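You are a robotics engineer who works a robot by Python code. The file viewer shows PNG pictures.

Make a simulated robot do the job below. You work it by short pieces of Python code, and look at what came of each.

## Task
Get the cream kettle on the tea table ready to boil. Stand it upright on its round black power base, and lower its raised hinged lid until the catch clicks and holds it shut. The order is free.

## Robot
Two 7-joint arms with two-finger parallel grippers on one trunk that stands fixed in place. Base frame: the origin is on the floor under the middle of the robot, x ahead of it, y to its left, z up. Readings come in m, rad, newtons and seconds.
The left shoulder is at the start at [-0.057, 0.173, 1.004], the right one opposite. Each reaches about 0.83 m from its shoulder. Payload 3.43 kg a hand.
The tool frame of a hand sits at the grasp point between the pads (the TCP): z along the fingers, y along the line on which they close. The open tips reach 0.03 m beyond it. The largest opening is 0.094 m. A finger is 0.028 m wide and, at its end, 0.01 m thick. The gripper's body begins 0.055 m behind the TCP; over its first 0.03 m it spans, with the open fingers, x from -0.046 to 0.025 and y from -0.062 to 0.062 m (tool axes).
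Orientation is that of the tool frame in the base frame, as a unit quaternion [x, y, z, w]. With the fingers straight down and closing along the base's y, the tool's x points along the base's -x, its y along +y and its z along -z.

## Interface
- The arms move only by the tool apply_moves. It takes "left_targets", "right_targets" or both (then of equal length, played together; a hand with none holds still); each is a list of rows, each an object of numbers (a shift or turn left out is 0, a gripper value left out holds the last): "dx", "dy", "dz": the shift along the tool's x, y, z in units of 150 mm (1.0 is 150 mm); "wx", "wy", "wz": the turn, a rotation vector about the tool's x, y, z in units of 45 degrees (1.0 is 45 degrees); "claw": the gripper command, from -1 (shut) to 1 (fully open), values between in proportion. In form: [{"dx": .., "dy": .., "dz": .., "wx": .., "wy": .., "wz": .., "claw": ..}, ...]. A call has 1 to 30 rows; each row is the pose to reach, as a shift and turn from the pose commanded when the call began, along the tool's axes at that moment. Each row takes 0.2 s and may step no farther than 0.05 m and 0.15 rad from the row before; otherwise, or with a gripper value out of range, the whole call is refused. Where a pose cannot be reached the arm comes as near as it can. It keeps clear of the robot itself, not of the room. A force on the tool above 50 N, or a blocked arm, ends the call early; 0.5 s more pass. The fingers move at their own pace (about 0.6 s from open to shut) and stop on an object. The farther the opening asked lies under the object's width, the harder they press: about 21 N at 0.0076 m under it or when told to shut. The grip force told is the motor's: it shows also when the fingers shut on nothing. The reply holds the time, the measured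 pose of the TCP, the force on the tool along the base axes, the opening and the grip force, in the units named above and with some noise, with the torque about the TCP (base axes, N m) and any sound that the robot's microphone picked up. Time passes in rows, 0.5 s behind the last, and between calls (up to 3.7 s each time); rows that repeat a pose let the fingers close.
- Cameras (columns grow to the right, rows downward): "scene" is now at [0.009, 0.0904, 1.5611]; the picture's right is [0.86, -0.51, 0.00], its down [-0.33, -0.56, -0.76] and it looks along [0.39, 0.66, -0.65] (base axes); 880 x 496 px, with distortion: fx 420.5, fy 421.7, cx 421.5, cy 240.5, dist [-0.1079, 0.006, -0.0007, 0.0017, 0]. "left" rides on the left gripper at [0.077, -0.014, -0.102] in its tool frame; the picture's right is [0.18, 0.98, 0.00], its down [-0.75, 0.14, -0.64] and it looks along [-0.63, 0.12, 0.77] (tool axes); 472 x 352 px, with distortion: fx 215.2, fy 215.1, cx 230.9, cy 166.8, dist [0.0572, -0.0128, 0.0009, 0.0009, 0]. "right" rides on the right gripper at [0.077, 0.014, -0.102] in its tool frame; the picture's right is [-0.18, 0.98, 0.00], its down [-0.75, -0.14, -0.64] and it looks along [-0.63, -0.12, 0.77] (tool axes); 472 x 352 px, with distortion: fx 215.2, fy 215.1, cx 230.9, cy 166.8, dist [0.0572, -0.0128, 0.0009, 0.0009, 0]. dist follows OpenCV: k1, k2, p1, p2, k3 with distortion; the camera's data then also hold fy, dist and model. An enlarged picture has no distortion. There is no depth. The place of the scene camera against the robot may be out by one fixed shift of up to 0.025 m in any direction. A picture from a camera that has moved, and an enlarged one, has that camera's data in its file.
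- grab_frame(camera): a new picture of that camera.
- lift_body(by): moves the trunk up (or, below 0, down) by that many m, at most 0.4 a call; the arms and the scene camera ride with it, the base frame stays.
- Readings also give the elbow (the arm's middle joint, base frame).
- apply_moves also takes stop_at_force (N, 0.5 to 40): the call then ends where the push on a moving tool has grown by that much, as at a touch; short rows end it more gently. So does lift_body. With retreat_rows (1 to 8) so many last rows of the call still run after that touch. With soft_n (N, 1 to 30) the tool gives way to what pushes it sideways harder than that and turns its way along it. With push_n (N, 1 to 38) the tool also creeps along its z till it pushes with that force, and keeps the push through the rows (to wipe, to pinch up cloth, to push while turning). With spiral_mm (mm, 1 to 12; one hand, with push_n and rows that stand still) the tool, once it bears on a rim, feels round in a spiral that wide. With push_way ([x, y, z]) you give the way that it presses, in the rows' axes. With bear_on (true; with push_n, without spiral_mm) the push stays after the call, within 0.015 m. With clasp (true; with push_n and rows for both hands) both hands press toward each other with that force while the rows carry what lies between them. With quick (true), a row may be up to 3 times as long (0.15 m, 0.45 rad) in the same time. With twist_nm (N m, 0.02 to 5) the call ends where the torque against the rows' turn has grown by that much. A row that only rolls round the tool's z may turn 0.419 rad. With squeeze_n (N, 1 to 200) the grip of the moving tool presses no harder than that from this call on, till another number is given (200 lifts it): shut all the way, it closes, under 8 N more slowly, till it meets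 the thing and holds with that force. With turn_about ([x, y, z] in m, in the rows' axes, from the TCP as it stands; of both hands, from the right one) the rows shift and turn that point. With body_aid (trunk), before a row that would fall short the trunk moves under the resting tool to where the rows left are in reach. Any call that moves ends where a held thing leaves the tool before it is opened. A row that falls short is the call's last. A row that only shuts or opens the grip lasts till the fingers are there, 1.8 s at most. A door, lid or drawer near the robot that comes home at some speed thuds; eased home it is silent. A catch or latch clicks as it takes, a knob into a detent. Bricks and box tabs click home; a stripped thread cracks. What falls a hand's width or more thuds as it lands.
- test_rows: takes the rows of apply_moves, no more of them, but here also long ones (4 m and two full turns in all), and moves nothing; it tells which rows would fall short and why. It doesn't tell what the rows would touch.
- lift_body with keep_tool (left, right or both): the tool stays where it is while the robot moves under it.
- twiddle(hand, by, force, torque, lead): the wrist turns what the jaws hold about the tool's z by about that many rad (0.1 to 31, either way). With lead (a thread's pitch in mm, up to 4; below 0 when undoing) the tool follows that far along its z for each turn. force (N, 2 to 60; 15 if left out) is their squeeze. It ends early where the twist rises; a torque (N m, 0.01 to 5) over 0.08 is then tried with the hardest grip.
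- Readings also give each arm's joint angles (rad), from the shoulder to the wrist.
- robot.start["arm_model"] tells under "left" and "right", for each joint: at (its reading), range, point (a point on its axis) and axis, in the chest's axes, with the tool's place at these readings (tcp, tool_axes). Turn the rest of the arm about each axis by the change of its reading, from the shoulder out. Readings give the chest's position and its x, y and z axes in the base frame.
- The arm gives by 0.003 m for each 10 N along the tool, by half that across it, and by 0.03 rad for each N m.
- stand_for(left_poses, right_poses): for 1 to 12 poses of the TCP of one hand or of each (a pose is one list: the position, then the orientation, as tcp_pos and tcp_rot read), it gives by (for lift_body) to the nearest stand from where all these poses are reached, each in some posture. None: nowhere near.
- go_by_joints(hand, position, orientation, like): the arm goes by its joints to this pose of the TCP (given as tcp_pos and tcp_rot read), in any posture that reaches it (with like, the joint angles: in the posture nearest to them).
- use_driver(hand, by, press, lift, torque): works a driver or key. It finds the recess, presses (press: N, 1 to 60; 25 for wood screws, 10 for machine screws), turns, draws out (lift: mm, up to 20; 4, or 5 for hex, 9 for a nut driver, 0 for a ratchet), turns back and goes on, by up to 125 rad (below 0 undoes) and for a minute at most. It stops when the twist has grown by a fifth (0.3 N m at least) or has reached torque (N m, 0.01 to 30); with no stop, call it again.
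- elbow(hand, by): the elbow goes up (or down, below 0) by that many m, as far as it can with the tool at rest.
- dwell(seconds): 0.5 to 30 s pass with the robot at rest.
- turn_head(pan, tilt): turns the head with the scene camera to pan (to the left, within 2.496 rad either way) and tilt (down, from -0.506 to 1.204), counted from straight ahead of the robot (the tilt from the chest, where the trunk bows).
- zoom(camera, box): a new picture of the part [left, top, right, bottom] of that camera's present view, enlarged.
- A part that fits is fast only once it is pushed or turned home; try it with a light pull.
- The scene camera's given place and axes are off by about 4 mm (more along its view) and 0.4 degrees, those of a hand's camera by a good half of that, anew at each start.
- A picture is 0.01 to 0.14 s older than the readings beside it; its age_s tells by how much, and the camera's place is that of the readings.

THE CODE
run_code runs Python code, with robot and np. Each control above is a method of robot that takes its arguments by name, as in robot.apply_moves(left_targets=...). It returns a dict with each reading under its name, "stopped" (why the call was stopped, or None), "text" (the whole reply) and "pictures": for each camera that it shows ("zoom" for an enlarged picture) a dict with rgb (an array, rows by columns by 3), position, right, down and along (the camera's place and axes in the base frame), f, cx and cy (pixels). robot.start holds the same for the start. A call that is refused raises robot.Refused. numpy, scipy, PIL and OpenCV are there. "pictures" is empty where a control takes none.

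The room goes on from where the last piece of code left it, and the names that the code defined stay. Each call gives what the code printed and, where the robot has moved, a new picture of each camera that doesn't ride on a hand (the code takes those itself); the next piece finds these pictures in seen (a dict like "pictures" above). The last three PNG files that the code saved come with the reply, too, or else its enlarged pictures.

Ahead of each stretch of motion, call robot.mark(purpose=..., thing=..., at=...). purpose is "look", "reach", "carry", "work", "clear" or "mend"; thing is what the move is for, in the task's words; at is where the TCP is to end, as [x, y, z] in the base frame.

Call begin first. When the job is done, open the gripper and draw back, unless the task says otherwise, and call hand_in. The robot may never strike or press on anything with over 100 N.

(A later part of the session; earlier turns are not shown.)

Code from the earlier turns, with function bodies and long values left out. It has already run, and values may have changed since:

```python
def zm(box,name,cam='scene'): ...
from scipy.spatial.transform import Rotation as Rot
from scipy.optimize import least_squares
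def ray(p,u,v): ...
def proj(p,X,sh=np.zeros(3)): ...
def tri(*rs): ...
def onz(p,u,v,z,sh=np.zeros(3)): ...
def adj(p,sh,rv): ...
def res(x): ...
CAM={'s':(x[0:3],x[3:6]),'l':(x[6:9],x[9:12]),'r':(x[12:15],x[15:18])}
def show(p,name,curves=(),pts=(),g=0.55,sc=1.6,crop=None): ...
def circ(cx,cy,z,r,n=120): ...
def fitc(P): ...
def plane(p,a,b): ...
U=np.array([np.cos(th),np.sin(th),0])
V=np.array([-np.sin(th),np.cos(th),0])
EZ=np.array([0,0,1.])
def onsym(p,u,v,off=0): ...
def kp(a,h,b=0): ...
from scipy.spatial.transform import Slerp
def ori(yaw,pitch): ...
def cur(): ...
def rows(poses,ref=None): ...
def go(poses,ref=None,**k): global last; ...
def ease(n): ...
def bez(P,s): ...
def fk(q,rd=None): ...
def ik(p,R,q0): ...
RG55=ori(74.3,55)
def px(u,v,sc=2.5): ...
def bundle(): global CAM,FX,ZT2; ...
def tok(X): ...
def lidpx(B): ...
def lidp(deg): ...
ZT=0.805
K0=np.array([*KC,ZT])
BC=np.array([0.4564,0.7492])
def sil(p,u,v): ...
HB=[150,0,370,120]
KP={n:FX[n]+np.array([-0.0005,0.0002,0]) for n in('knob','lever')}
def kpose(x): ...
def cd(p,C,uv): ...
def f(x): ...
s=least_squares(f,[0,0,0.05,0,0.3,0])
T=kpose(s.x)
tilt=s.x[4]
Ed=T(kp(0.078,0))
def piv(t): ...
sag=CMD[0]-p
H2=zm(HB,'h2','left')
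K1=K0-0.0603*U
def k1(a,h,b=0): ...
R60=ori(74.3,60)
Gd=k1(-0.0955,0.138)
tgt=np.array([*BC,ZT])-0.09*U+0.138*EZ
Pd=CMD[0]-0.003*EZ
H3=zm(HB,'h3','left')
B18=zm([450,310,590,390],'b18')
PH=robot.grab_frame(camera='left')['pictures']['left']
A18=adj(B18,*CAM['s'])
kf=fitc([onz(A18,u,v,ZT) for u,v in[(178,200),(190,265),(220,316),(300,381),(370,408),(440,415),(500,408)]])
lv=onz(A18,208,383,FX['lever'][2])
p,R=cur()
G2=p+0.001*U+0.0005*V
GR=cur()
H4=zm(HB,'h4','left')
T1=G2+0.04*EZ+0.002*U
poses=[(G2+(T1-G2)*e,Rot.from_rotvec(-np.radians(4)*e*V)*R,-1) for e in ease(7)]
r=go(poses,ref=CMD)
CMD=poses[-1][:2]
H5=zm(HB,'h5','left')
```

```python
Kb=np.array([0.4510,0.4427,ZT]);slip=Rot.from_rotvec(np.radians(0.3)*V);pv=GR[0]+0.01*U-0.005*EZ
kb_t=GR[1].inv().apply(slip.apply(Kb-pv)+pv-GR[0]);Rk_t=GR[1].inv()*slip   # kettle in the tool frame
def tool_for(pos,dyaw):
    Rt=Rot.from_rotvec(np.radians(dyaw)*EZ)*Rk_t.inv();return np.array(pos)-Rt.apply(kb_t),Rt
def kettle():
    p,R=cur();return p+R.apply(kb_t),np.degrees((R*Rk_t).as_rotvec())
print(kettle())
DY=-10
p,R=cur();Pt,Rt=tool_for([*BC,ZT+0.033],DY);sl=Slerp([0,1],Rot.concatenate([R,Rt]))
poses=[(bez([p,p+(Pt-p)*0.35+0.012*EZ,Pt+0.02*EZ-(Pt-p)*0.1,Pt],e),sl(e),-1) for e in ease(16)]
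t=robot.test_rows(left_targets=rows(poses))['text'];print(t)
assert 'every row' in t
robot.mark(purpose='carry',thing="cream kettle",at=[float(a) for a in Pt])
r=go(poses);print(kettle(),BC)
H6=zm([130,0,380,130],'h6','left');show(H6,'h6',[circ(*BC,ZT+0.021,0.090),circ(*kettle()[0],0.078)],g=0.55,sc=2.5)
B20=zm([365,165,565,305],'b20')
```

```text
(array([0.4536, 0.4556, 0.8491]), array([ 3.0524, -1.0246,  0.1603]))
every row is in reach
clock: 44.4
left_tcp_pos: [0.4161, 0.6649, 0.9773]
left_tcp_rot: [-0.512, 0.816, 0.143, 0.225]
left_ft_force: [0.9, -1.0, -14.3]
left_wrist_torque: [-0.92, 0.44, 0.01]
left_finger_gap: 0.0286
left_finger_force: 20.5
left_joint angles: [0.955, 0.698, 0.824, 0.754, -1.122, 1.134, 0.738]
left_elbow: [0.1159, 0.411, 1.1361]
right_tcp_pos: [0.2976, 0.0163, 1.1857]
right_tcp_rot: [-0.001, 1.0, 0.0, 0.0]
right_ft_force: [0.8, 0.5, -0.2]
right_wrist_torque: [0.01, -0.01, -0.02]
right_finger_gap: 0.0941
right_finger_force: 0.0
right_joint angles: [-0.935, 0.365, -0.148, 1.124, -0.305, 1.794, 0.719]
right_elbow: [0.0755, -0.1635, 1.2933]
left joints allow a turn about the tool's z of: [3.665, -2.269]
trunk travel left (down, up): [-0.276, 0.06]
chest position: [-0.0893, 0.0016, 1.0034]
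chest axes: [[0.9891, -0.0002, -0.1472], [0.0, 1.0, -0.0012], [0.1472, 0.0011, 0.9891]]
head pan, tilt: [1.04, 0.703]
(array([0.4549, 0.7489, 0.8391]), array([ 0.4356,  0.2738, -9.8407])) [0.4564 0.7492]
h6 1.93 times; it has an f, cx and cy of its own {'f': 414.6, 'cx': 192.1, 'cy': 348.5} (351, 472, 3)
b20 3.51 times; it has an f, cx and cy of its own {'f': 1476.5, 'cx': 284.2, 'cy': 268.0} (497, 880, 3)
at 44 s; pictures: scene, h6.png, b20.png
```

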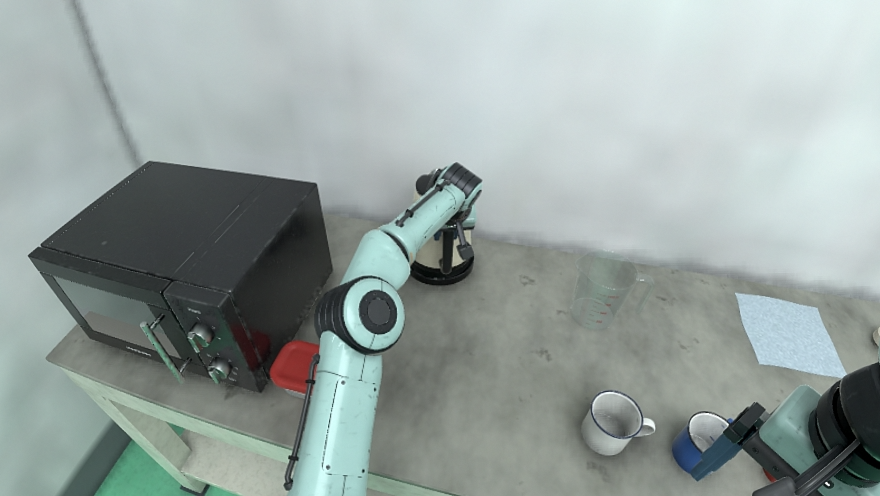

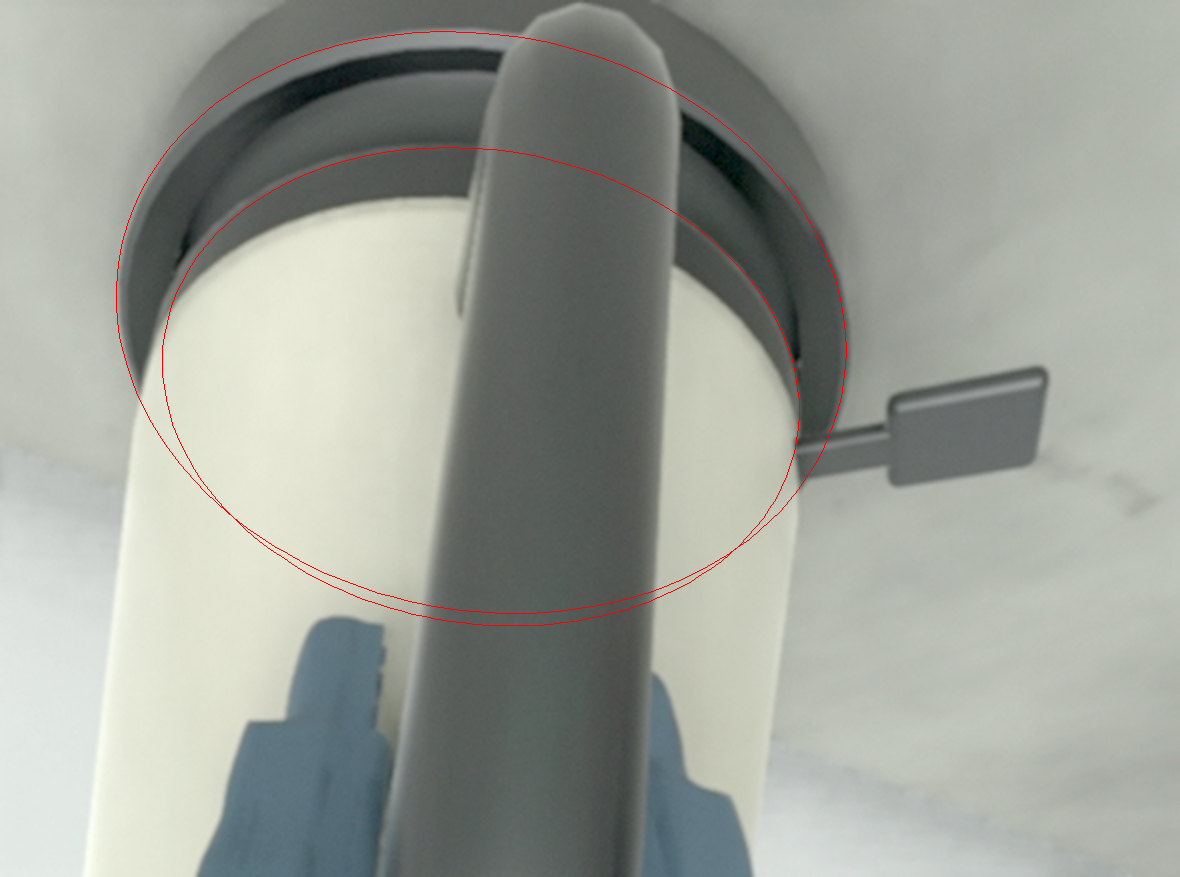

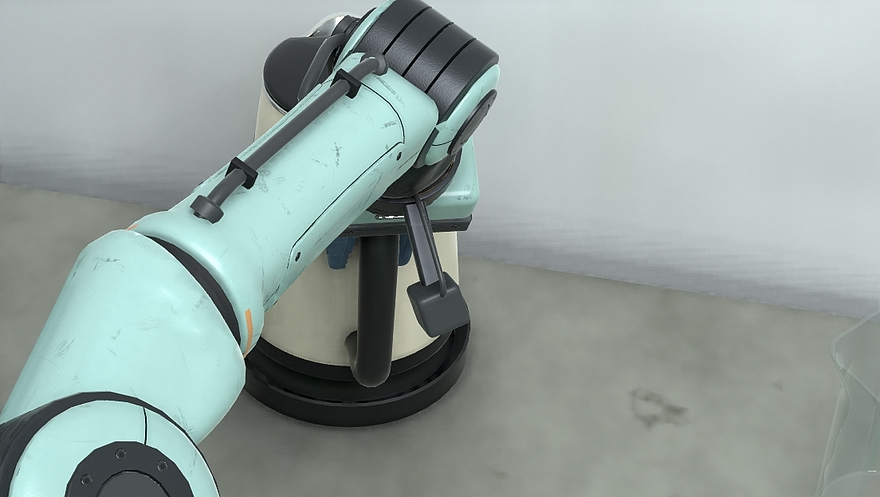

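```python
kz=kettle()[0][2]
def fitr(P,r):
    P=np.array(P);s=least_squares(lambda x:np.hypot(P[:,0]-x[0],P[:,1]-x[1])-r,BC);return s.x,np.abs(s.fun).max()
kk=fitr([onz(H6,*px(u,v),kz) for u,v in[(166,298),(215,222),(300,168),(430,144),(700,229),(760,293),(793,362)]],0.0777)
bb=fitr([onz(H6,*px(u,v),ZT+0.021) for u,v in[(119,300),(150,185),(260,75),(440,28),(720,118),(810,222),(846,350)]],0.09)
print(kk,bb)
off=np.clip(0.5*(bb[0]-kk[0])+0.5*(BC-kettle()[0][:2]),-0.003,0.003);print(off)
xy=kettle()[0][:2]+off
poses=[(*tool_for([*xy,ZT+h],DY),-1) for h in(0.031,0.027,0.023,0.020,0.0175,0.015,0.013,0.011,0.009,0.007,0.005)]
robot.mark(purpose='carry',thing="cream kettle onto its power base",at=[float(a) for a in poses[6][0]])
r=go(poses,stop_at_force=13);print(kettle())
H7=zm([130,0,380,130],'h7','left');show(H7,'h7',g=0.55,sc=2.5)
B21=zm([370,215,510,295],'b21');show(B21,'b21',g=0.5)
```

```text
(array([0.4554, 0.7472]), np.float64(0.0005737784017215558)) (array([0.456 , 0.7492]), np.float64(0.000568613752040259))
[0.0011 0.0011]
clock: 47.1
left_tcp_pos: [0.4152, 0.663, 0.9594]
left_tcp_rot: [-0.51, 0.815, 0.144, 0.235]
left_ft_force: [0.0, 2.1, -6.4]
left_wrist_torque: [-0.53, 0.23, 0.0]
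left_finger_gap: 0.0286
left_finger_force: 20.9
left_joint angles: [0.988, 0.686, 0.801, 0.848, -1.126, 1.051, 0.798]
left_elbow: [0.1102, 0.417, 1.1368]
right_tcp_pos: [0.2973, 0.0159, 1.1857]
right_tcp_rot: [-0.001, 1.0, 0.0, 0.0]
right_ft_force: [0.8, 0.1, 0.5]
right_wrist_torque: [-0.05, -0.03, 0.04]
right_finger_gap: 0.0941
right_finger_force: 0.0
right_joint angles: [-0.935, 0.365, -0.148, 1.122, -0.304, 1.794, 0.719]
right_elbow: [0.0764, -0.1628, 1.2921]
left joints allow a turn about the tool's z of: [3.665, -2.269]
trunk travel left (down, up): [-0.276, 0.06]
chest position: [-0.0896, 0.0012, 1.0033]
chest axes: [[0.9891, -0.0001, -0.147], [0.0, 1.0, -0.0007], [0.147, 0.0007, 0.9891]]
head pan, tilt: [1.04, 0.703]
stopped in row 11 (left hand): the force on the tool changed by as much as was asked; the commanded pose now lies on the row's line, as far along as the tool got
(array([0.4565, 0.7486, 0.8229]), array([  1.2576,  -0.5305, -10.1018]))
h7 1.93 times; it has an f, cx and cy of its own {'f': 414.6, 'cx': 192.1, 'cy': 348.5} (351, 472, 3)
b21 6.20 times; it has an f, cx and cy of its own {'f': 2608.5, 'cx': 324.2, 'cy': 158.3} (497, 880, 3)
at 47 s; pictures: scene, h7.png, b21.png
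```

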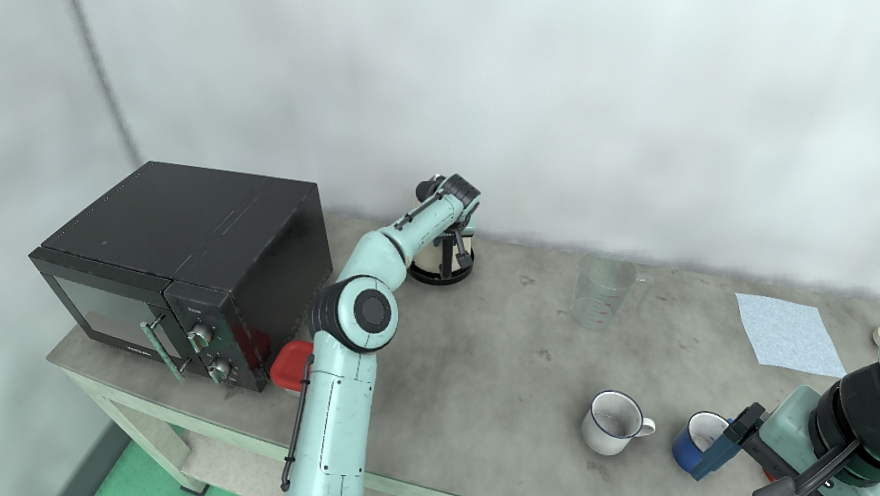

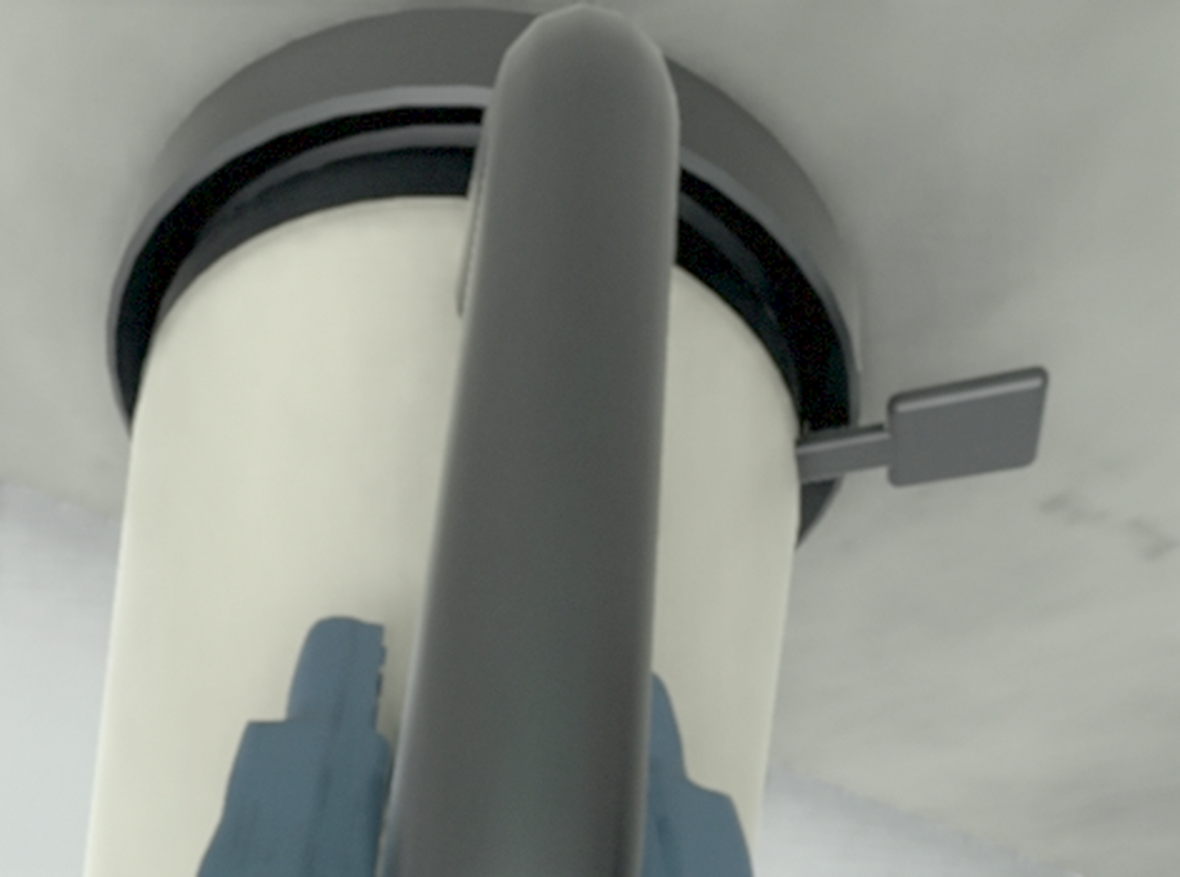

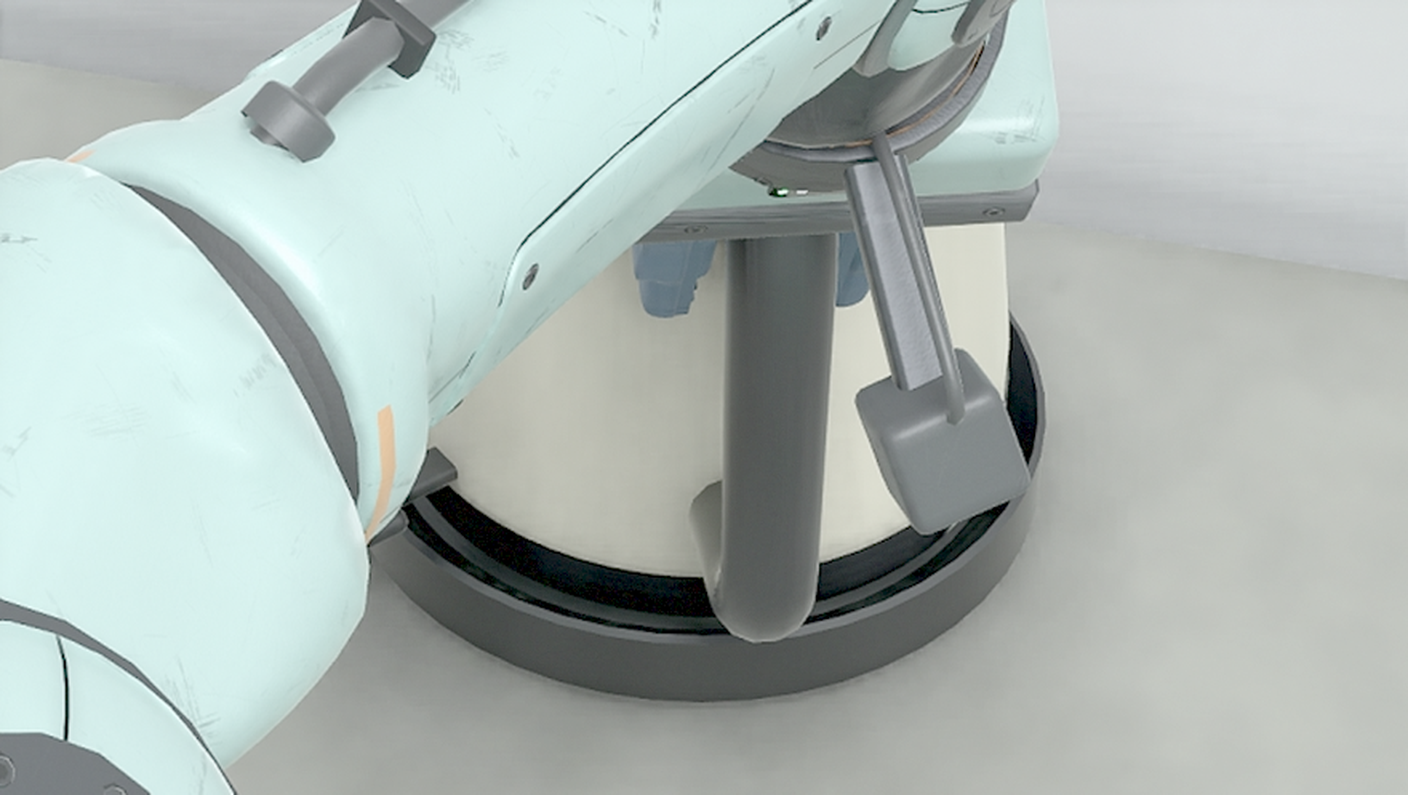

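```python
y2=np.radians(74.3+DY);U2=np.array([np.cos(y2),np.sin(y2),0]);V2=np.array([-np.sin(y2),np.cos(y2),0])
p,R=cur();kc_,_=kettle();Rl=Rot.from_rotvec(np.radians(1.8)*V2)
Pr=Rl.apply(p-kc_)+kc_-0.005*EZ-0.001*U2;Rr_=Rl*R;print(Pr-p)
robot.mark(purpose='clear',thing="cream kettle",at=[float(a) for a in Pr])
r=go([(Pr,Rr_,-1),(Pr,Rr_,-1),(Pr,Rr_,0.2)]);CMD=(Pr,Rr_)
H8=zm([130,0,380,130],'h8','left');show(H8,'h8',g=0.55,sc=2.5)
B22=zm([370,215,510,295],'b22');show(B22,'b22',g=0.5)
```

```text
[ 0.0014  0.003  -0.0021]
clock: 48.2
left_tcp_pos: [0.4162, 0.6662, 0.9579]
left_tcp_rot: [-0.512, 0.82, 0.133, 0.218]
left_ft_force: [0.1, -0.1, -1.0]
left_mean force: [-0.06, 0.3, -1.44]
left_wrist_torque: [0.0, 0.0, 0.04]
left_finger_gap: 0.0566
left_finger_force: 0.1
left_joint angles: [0.942, 0.744, 0.808, 0.712, -1.105, 1.127, 0.71]
left_elbow: [0.1206, 0.4123, 1.1213]
right_tcp_pos: [0.2969, 0.0147, 1.1865]
right_tcp_rot: [-0.001, 1.0, 0.0, 0.0]
right_ft_force: [0.4, 0.2, 0.4]
right_mean force: [-0.06, -0.35, -0.03]
right_wrist_torque: [0.02, 0.0, 0.0]
right_finger_gap: 0.0941
right_finger_force: 0.1
right_joint angles: [-0.935, 0.365, -0.148, 1.122, -0.304, 1.794, 0.719]
right_elbow: [0.0751, -0.1656, 1.2905]
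left joints allow a turn about the tool's z of: [3.665, -2.269]
trunk travel left (down, up): [-0.276, 0.06]
chest position: [-0.0893, -0.0003, 1.0024]
chest axes: [[0.9892, 0.0, -0.1464], [0.0, 1.0, 0.0001], [0.1464, -0.0001, 0.9892]]
head pan, tilt: [1.04, 0.703]
h8 1.93 times; it has an f, cx and cy of its own {'f': 414.6, 'cx': 192.1, 'cy': 348.5} (351, 472, 3)
b22 6.20 times; it has an f, cx and cy of its own {'f': 2608.5, 'cx': 324.2, 'cy': 158.3} (497, 880, 3)
at 48 s; pictures: scene, h8.png, b22.png
```

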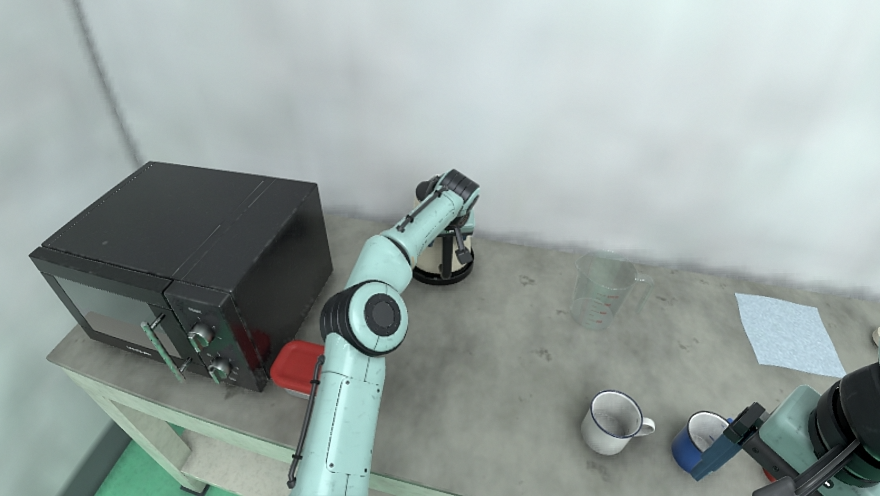

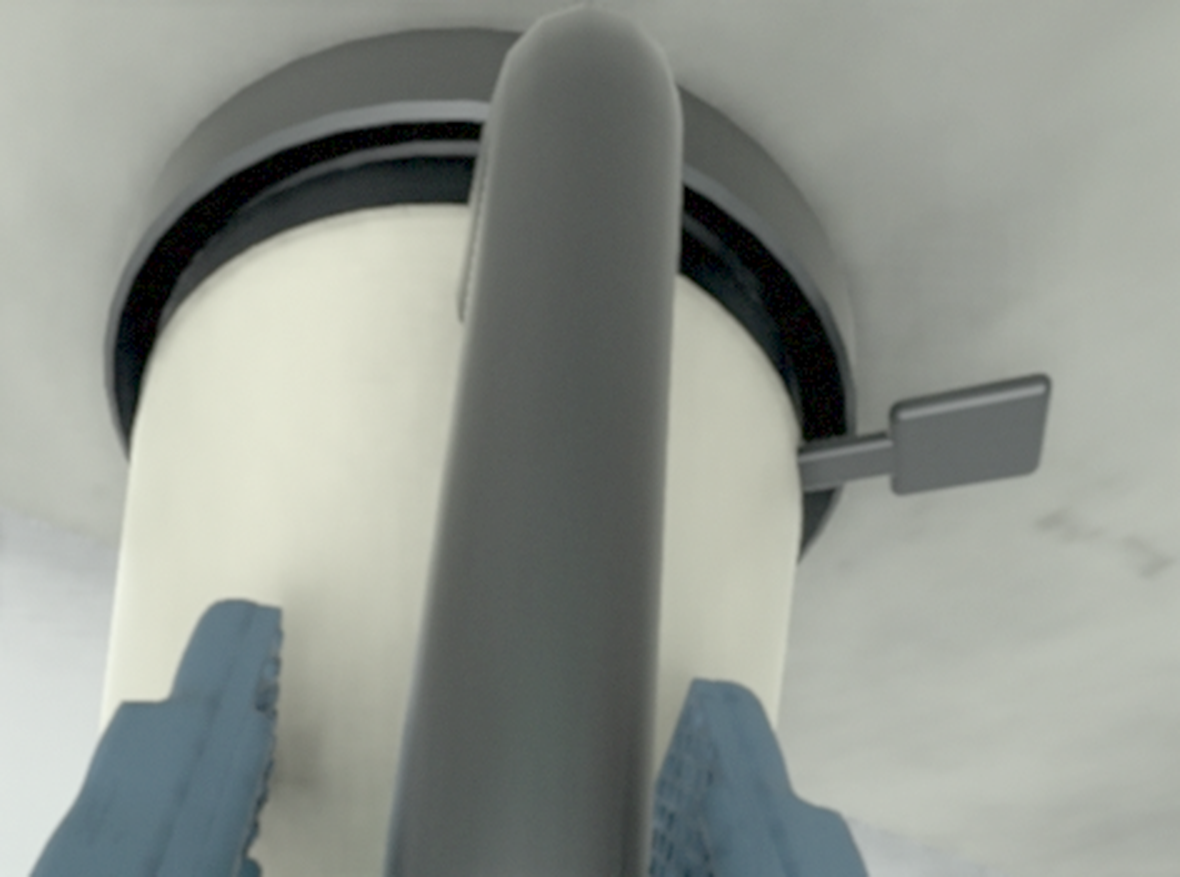

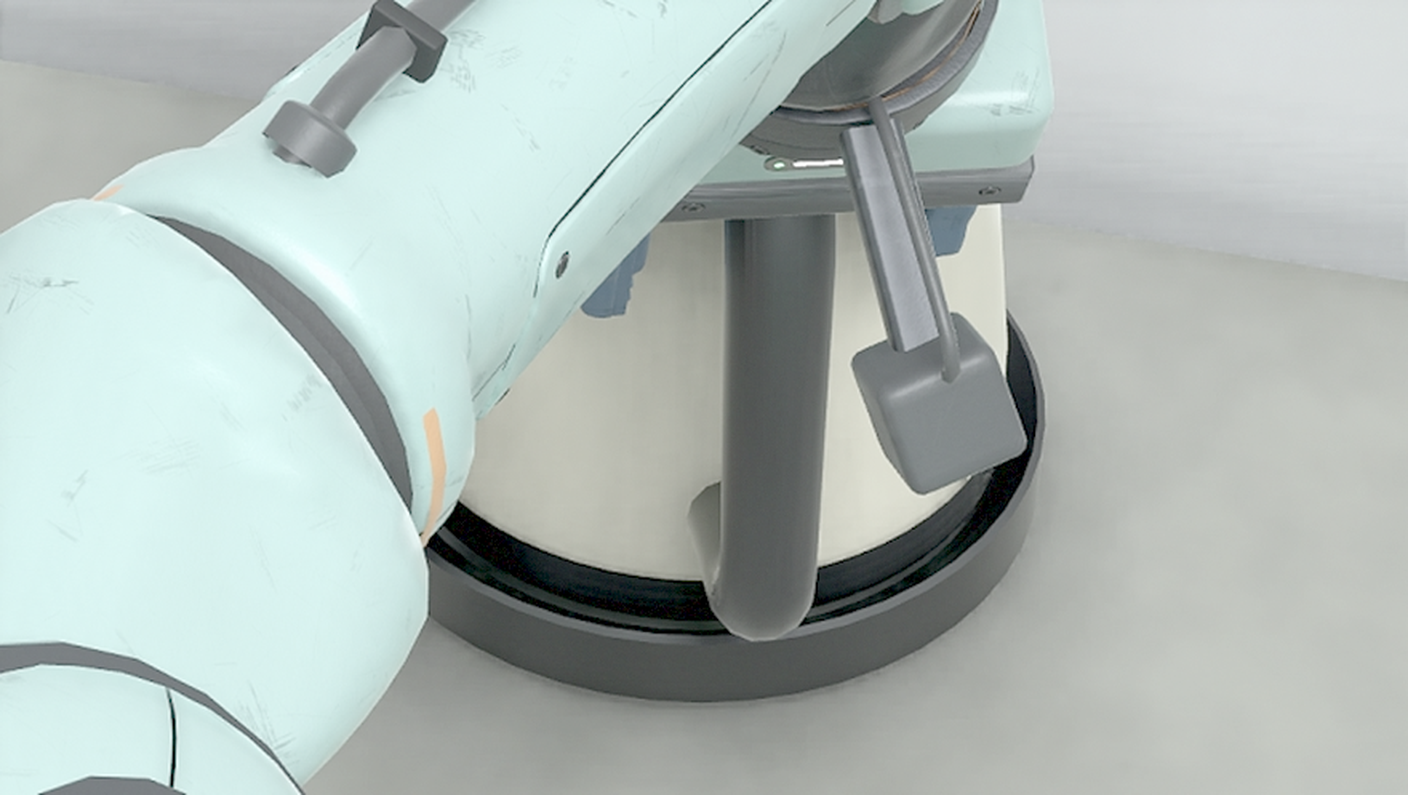

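```python
p,R=CMD;zt=R.apply([0,0,1]);End=np.array([0.375,0.47,1.05])
poses=[(bez([p,p-0.07*zt-0.02*U2,End+0.07*U2,End],e),R,min(1,0.2+2*e)) for e in ease(11)]
print(robot.test_rows(left_targets=rows(poses,CMD))['text'])
robot.mark(purpose='clear',thing="cream kettle",at=[float(a) for a in End])
r=go(poses,ref=CMD)
F1=zm([140,20,340,200],'f1','left')
kc3=np.array([0.4562,0.7487]);hb_=0.0165
show(F1,'f1',[circ(*kc3,ZT+hb_+0.188,0.0595),circ(*BC,ZT+0.021,0.09)],[np.array([*kc3,ZT+hb_+0.2208])+0.0102*U2],g=0.6,sc=2.5)
F2=zm([370,150,510,230],'f2');AF=adj(F2,*CAM['s'])
show(AF,'f2',[circ(*kc3,ZT+hb_+0.189,0.0597)],[np.array([*kc3,ZT+hb_+0.2208])+0.0102*U2],g=0.55)
F3=zm([320,150,560,300],'f3')
```

```text
every row is in reach
clock: 50.8
left_tcp_pos: [0.3779, 0.4741, 1.0502]
left_tcp_rot: [-0.513, 0.819, 0.136, 0.219]
left_ft_force: [-0.1, -0.8, 0.1]
left_wrist_torque: [0.02, -0.01, 0.02]
left_finger_gap: 0.094
left_finger_force: 0.1
left_joint angles: [1.054, 0.154, 0.902, 1.513, -0.935, 1.08, 1.161]
left_elbow: [0.0397, 0.3293, 1.2666]
right_tcp_pos: [0.297, 0.0148, 1.1866]
right_tcp_rot: [-0.001, 1.0, 0.0, 0.0]
right_ft_force: [0.1, -0.3, 0.4]
right_wrist_torque: [-0.02, 0.01, -0.01]
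right_finger_gap: 0.0941
right_finger_force: 0.0
right_joint angles: [-0.935, 0.365, -0.148, 1.124, -0.304, 1.792, 0.719]
right_elbow: [0.0751, -0.1656, 1.2905]
left joints allow a turn about the tool's z of: [4.189, -1.745]
trunk travel left (down, up): [-0.276, 0.06]
chest position: [-0.0892, -0.0002, 1.0027]
chest axes: [[0.9893, 0.0, -0.1462], [0.0, 1.0, 0.0], [0.1462, 0.0, 0.9893]]
head pan, tilt: [1.04, 0.703]
f1 1.98 times; it has an f, cx and cy of its own {'f': 426.7, 'cx': 218.7, 'cy': 285.0} (351, 472, 3)
f2 6.17 times; it has an f, cx and cy of its own {'f': 2594.0, 'cx': 324.6, 'cy': 561.5} (497, 880, 3)
f3 3.28 times; it has an f, cx and cy of its own {'f': 1378.3, 'cx': 378.0, 'cy': 300.2} (497, 880, 3)
at 51 s; pictures: scene, f1.png, f2.png, f3.png
```

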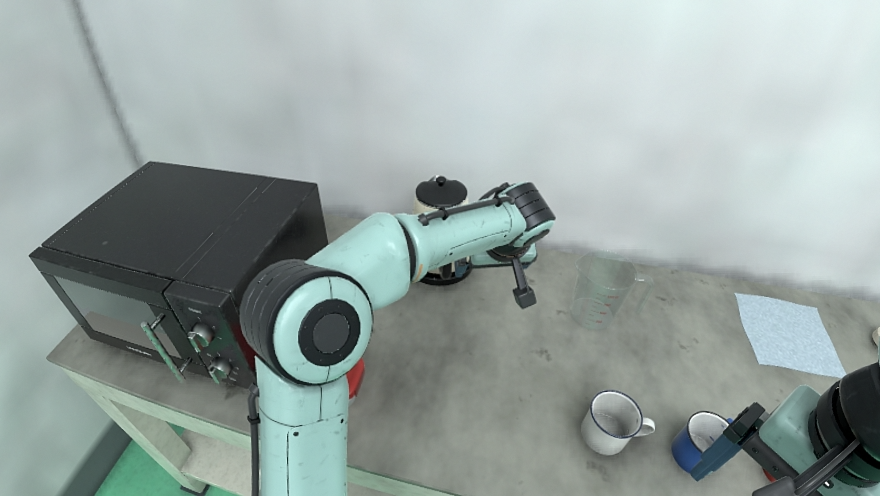

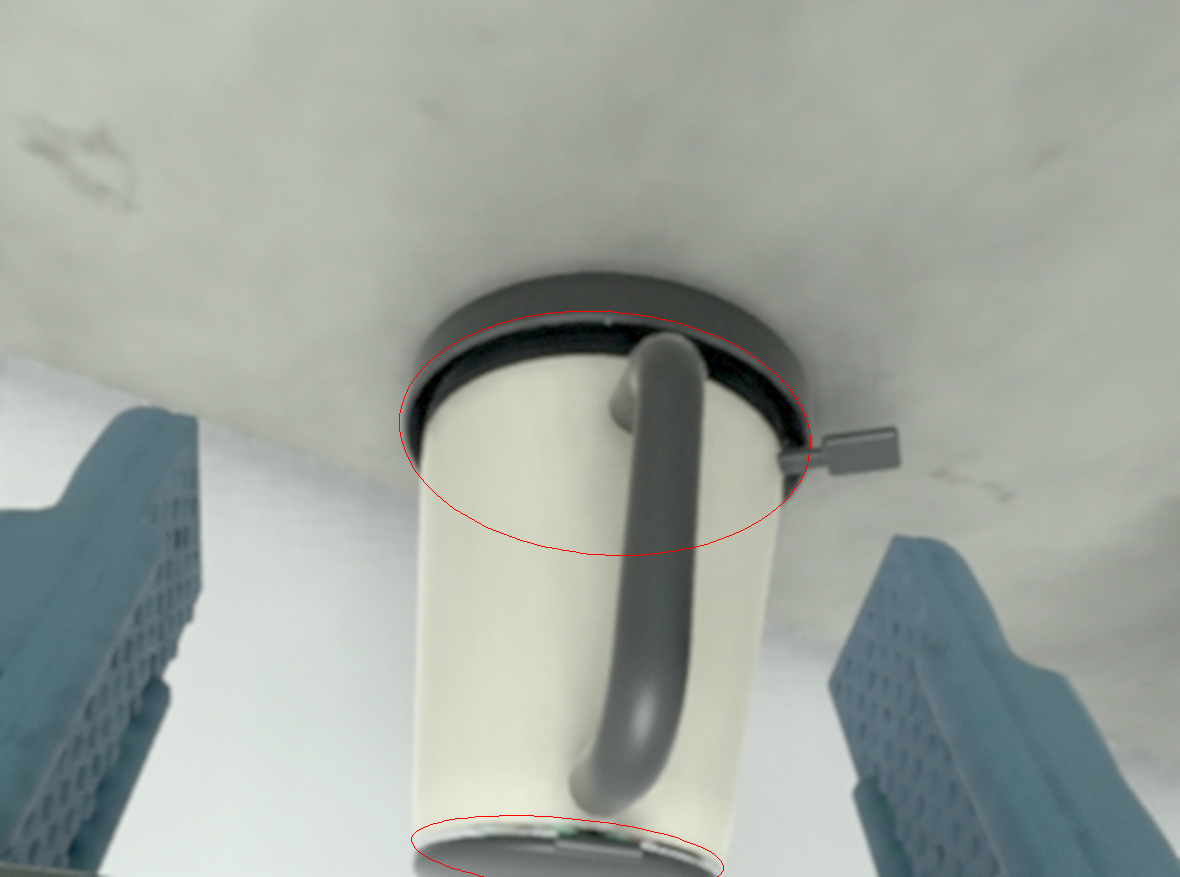

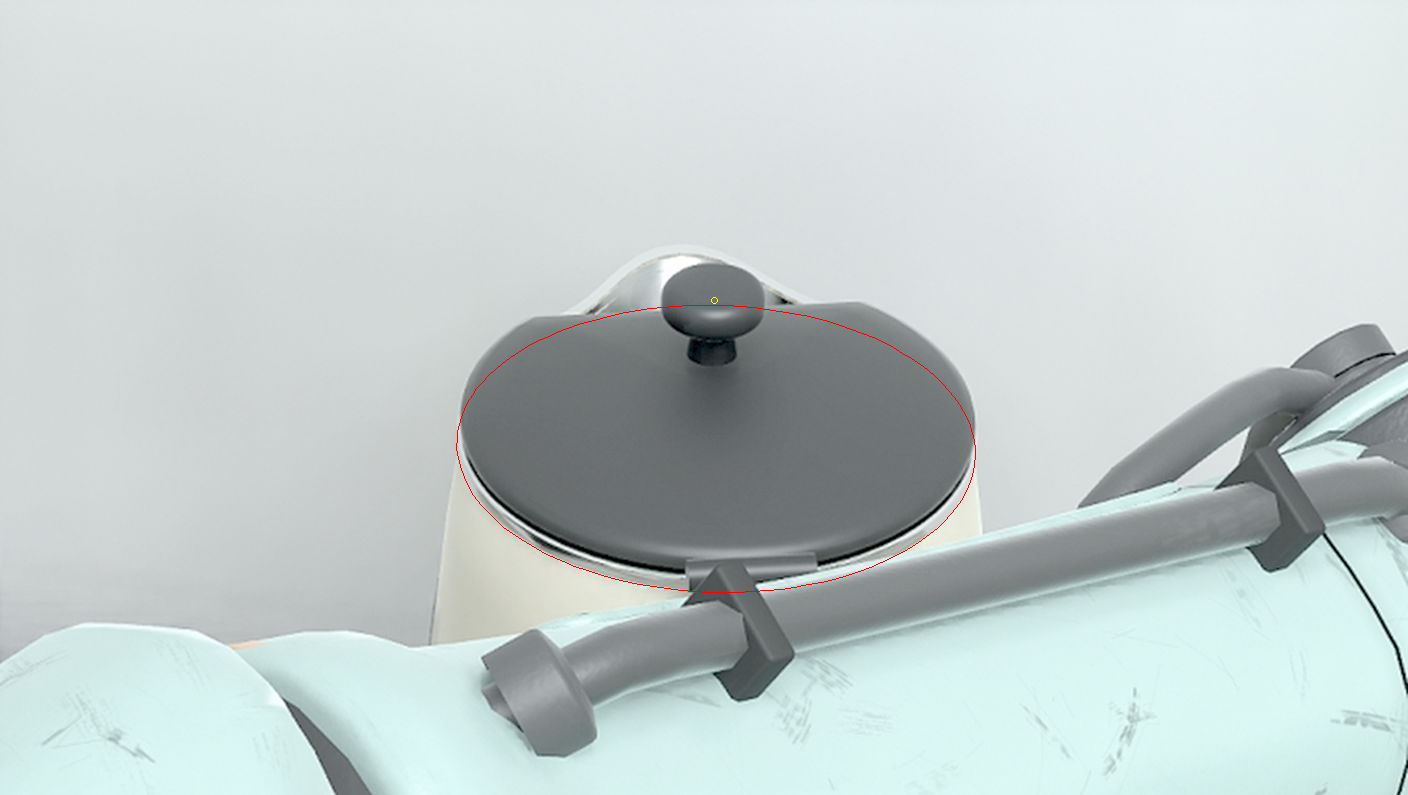

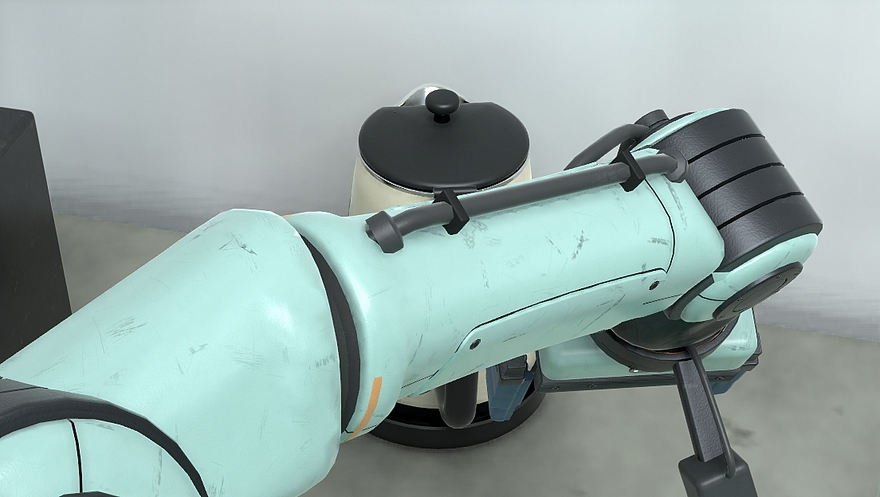

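Request:
hand_in()

```text
Handed in.
```

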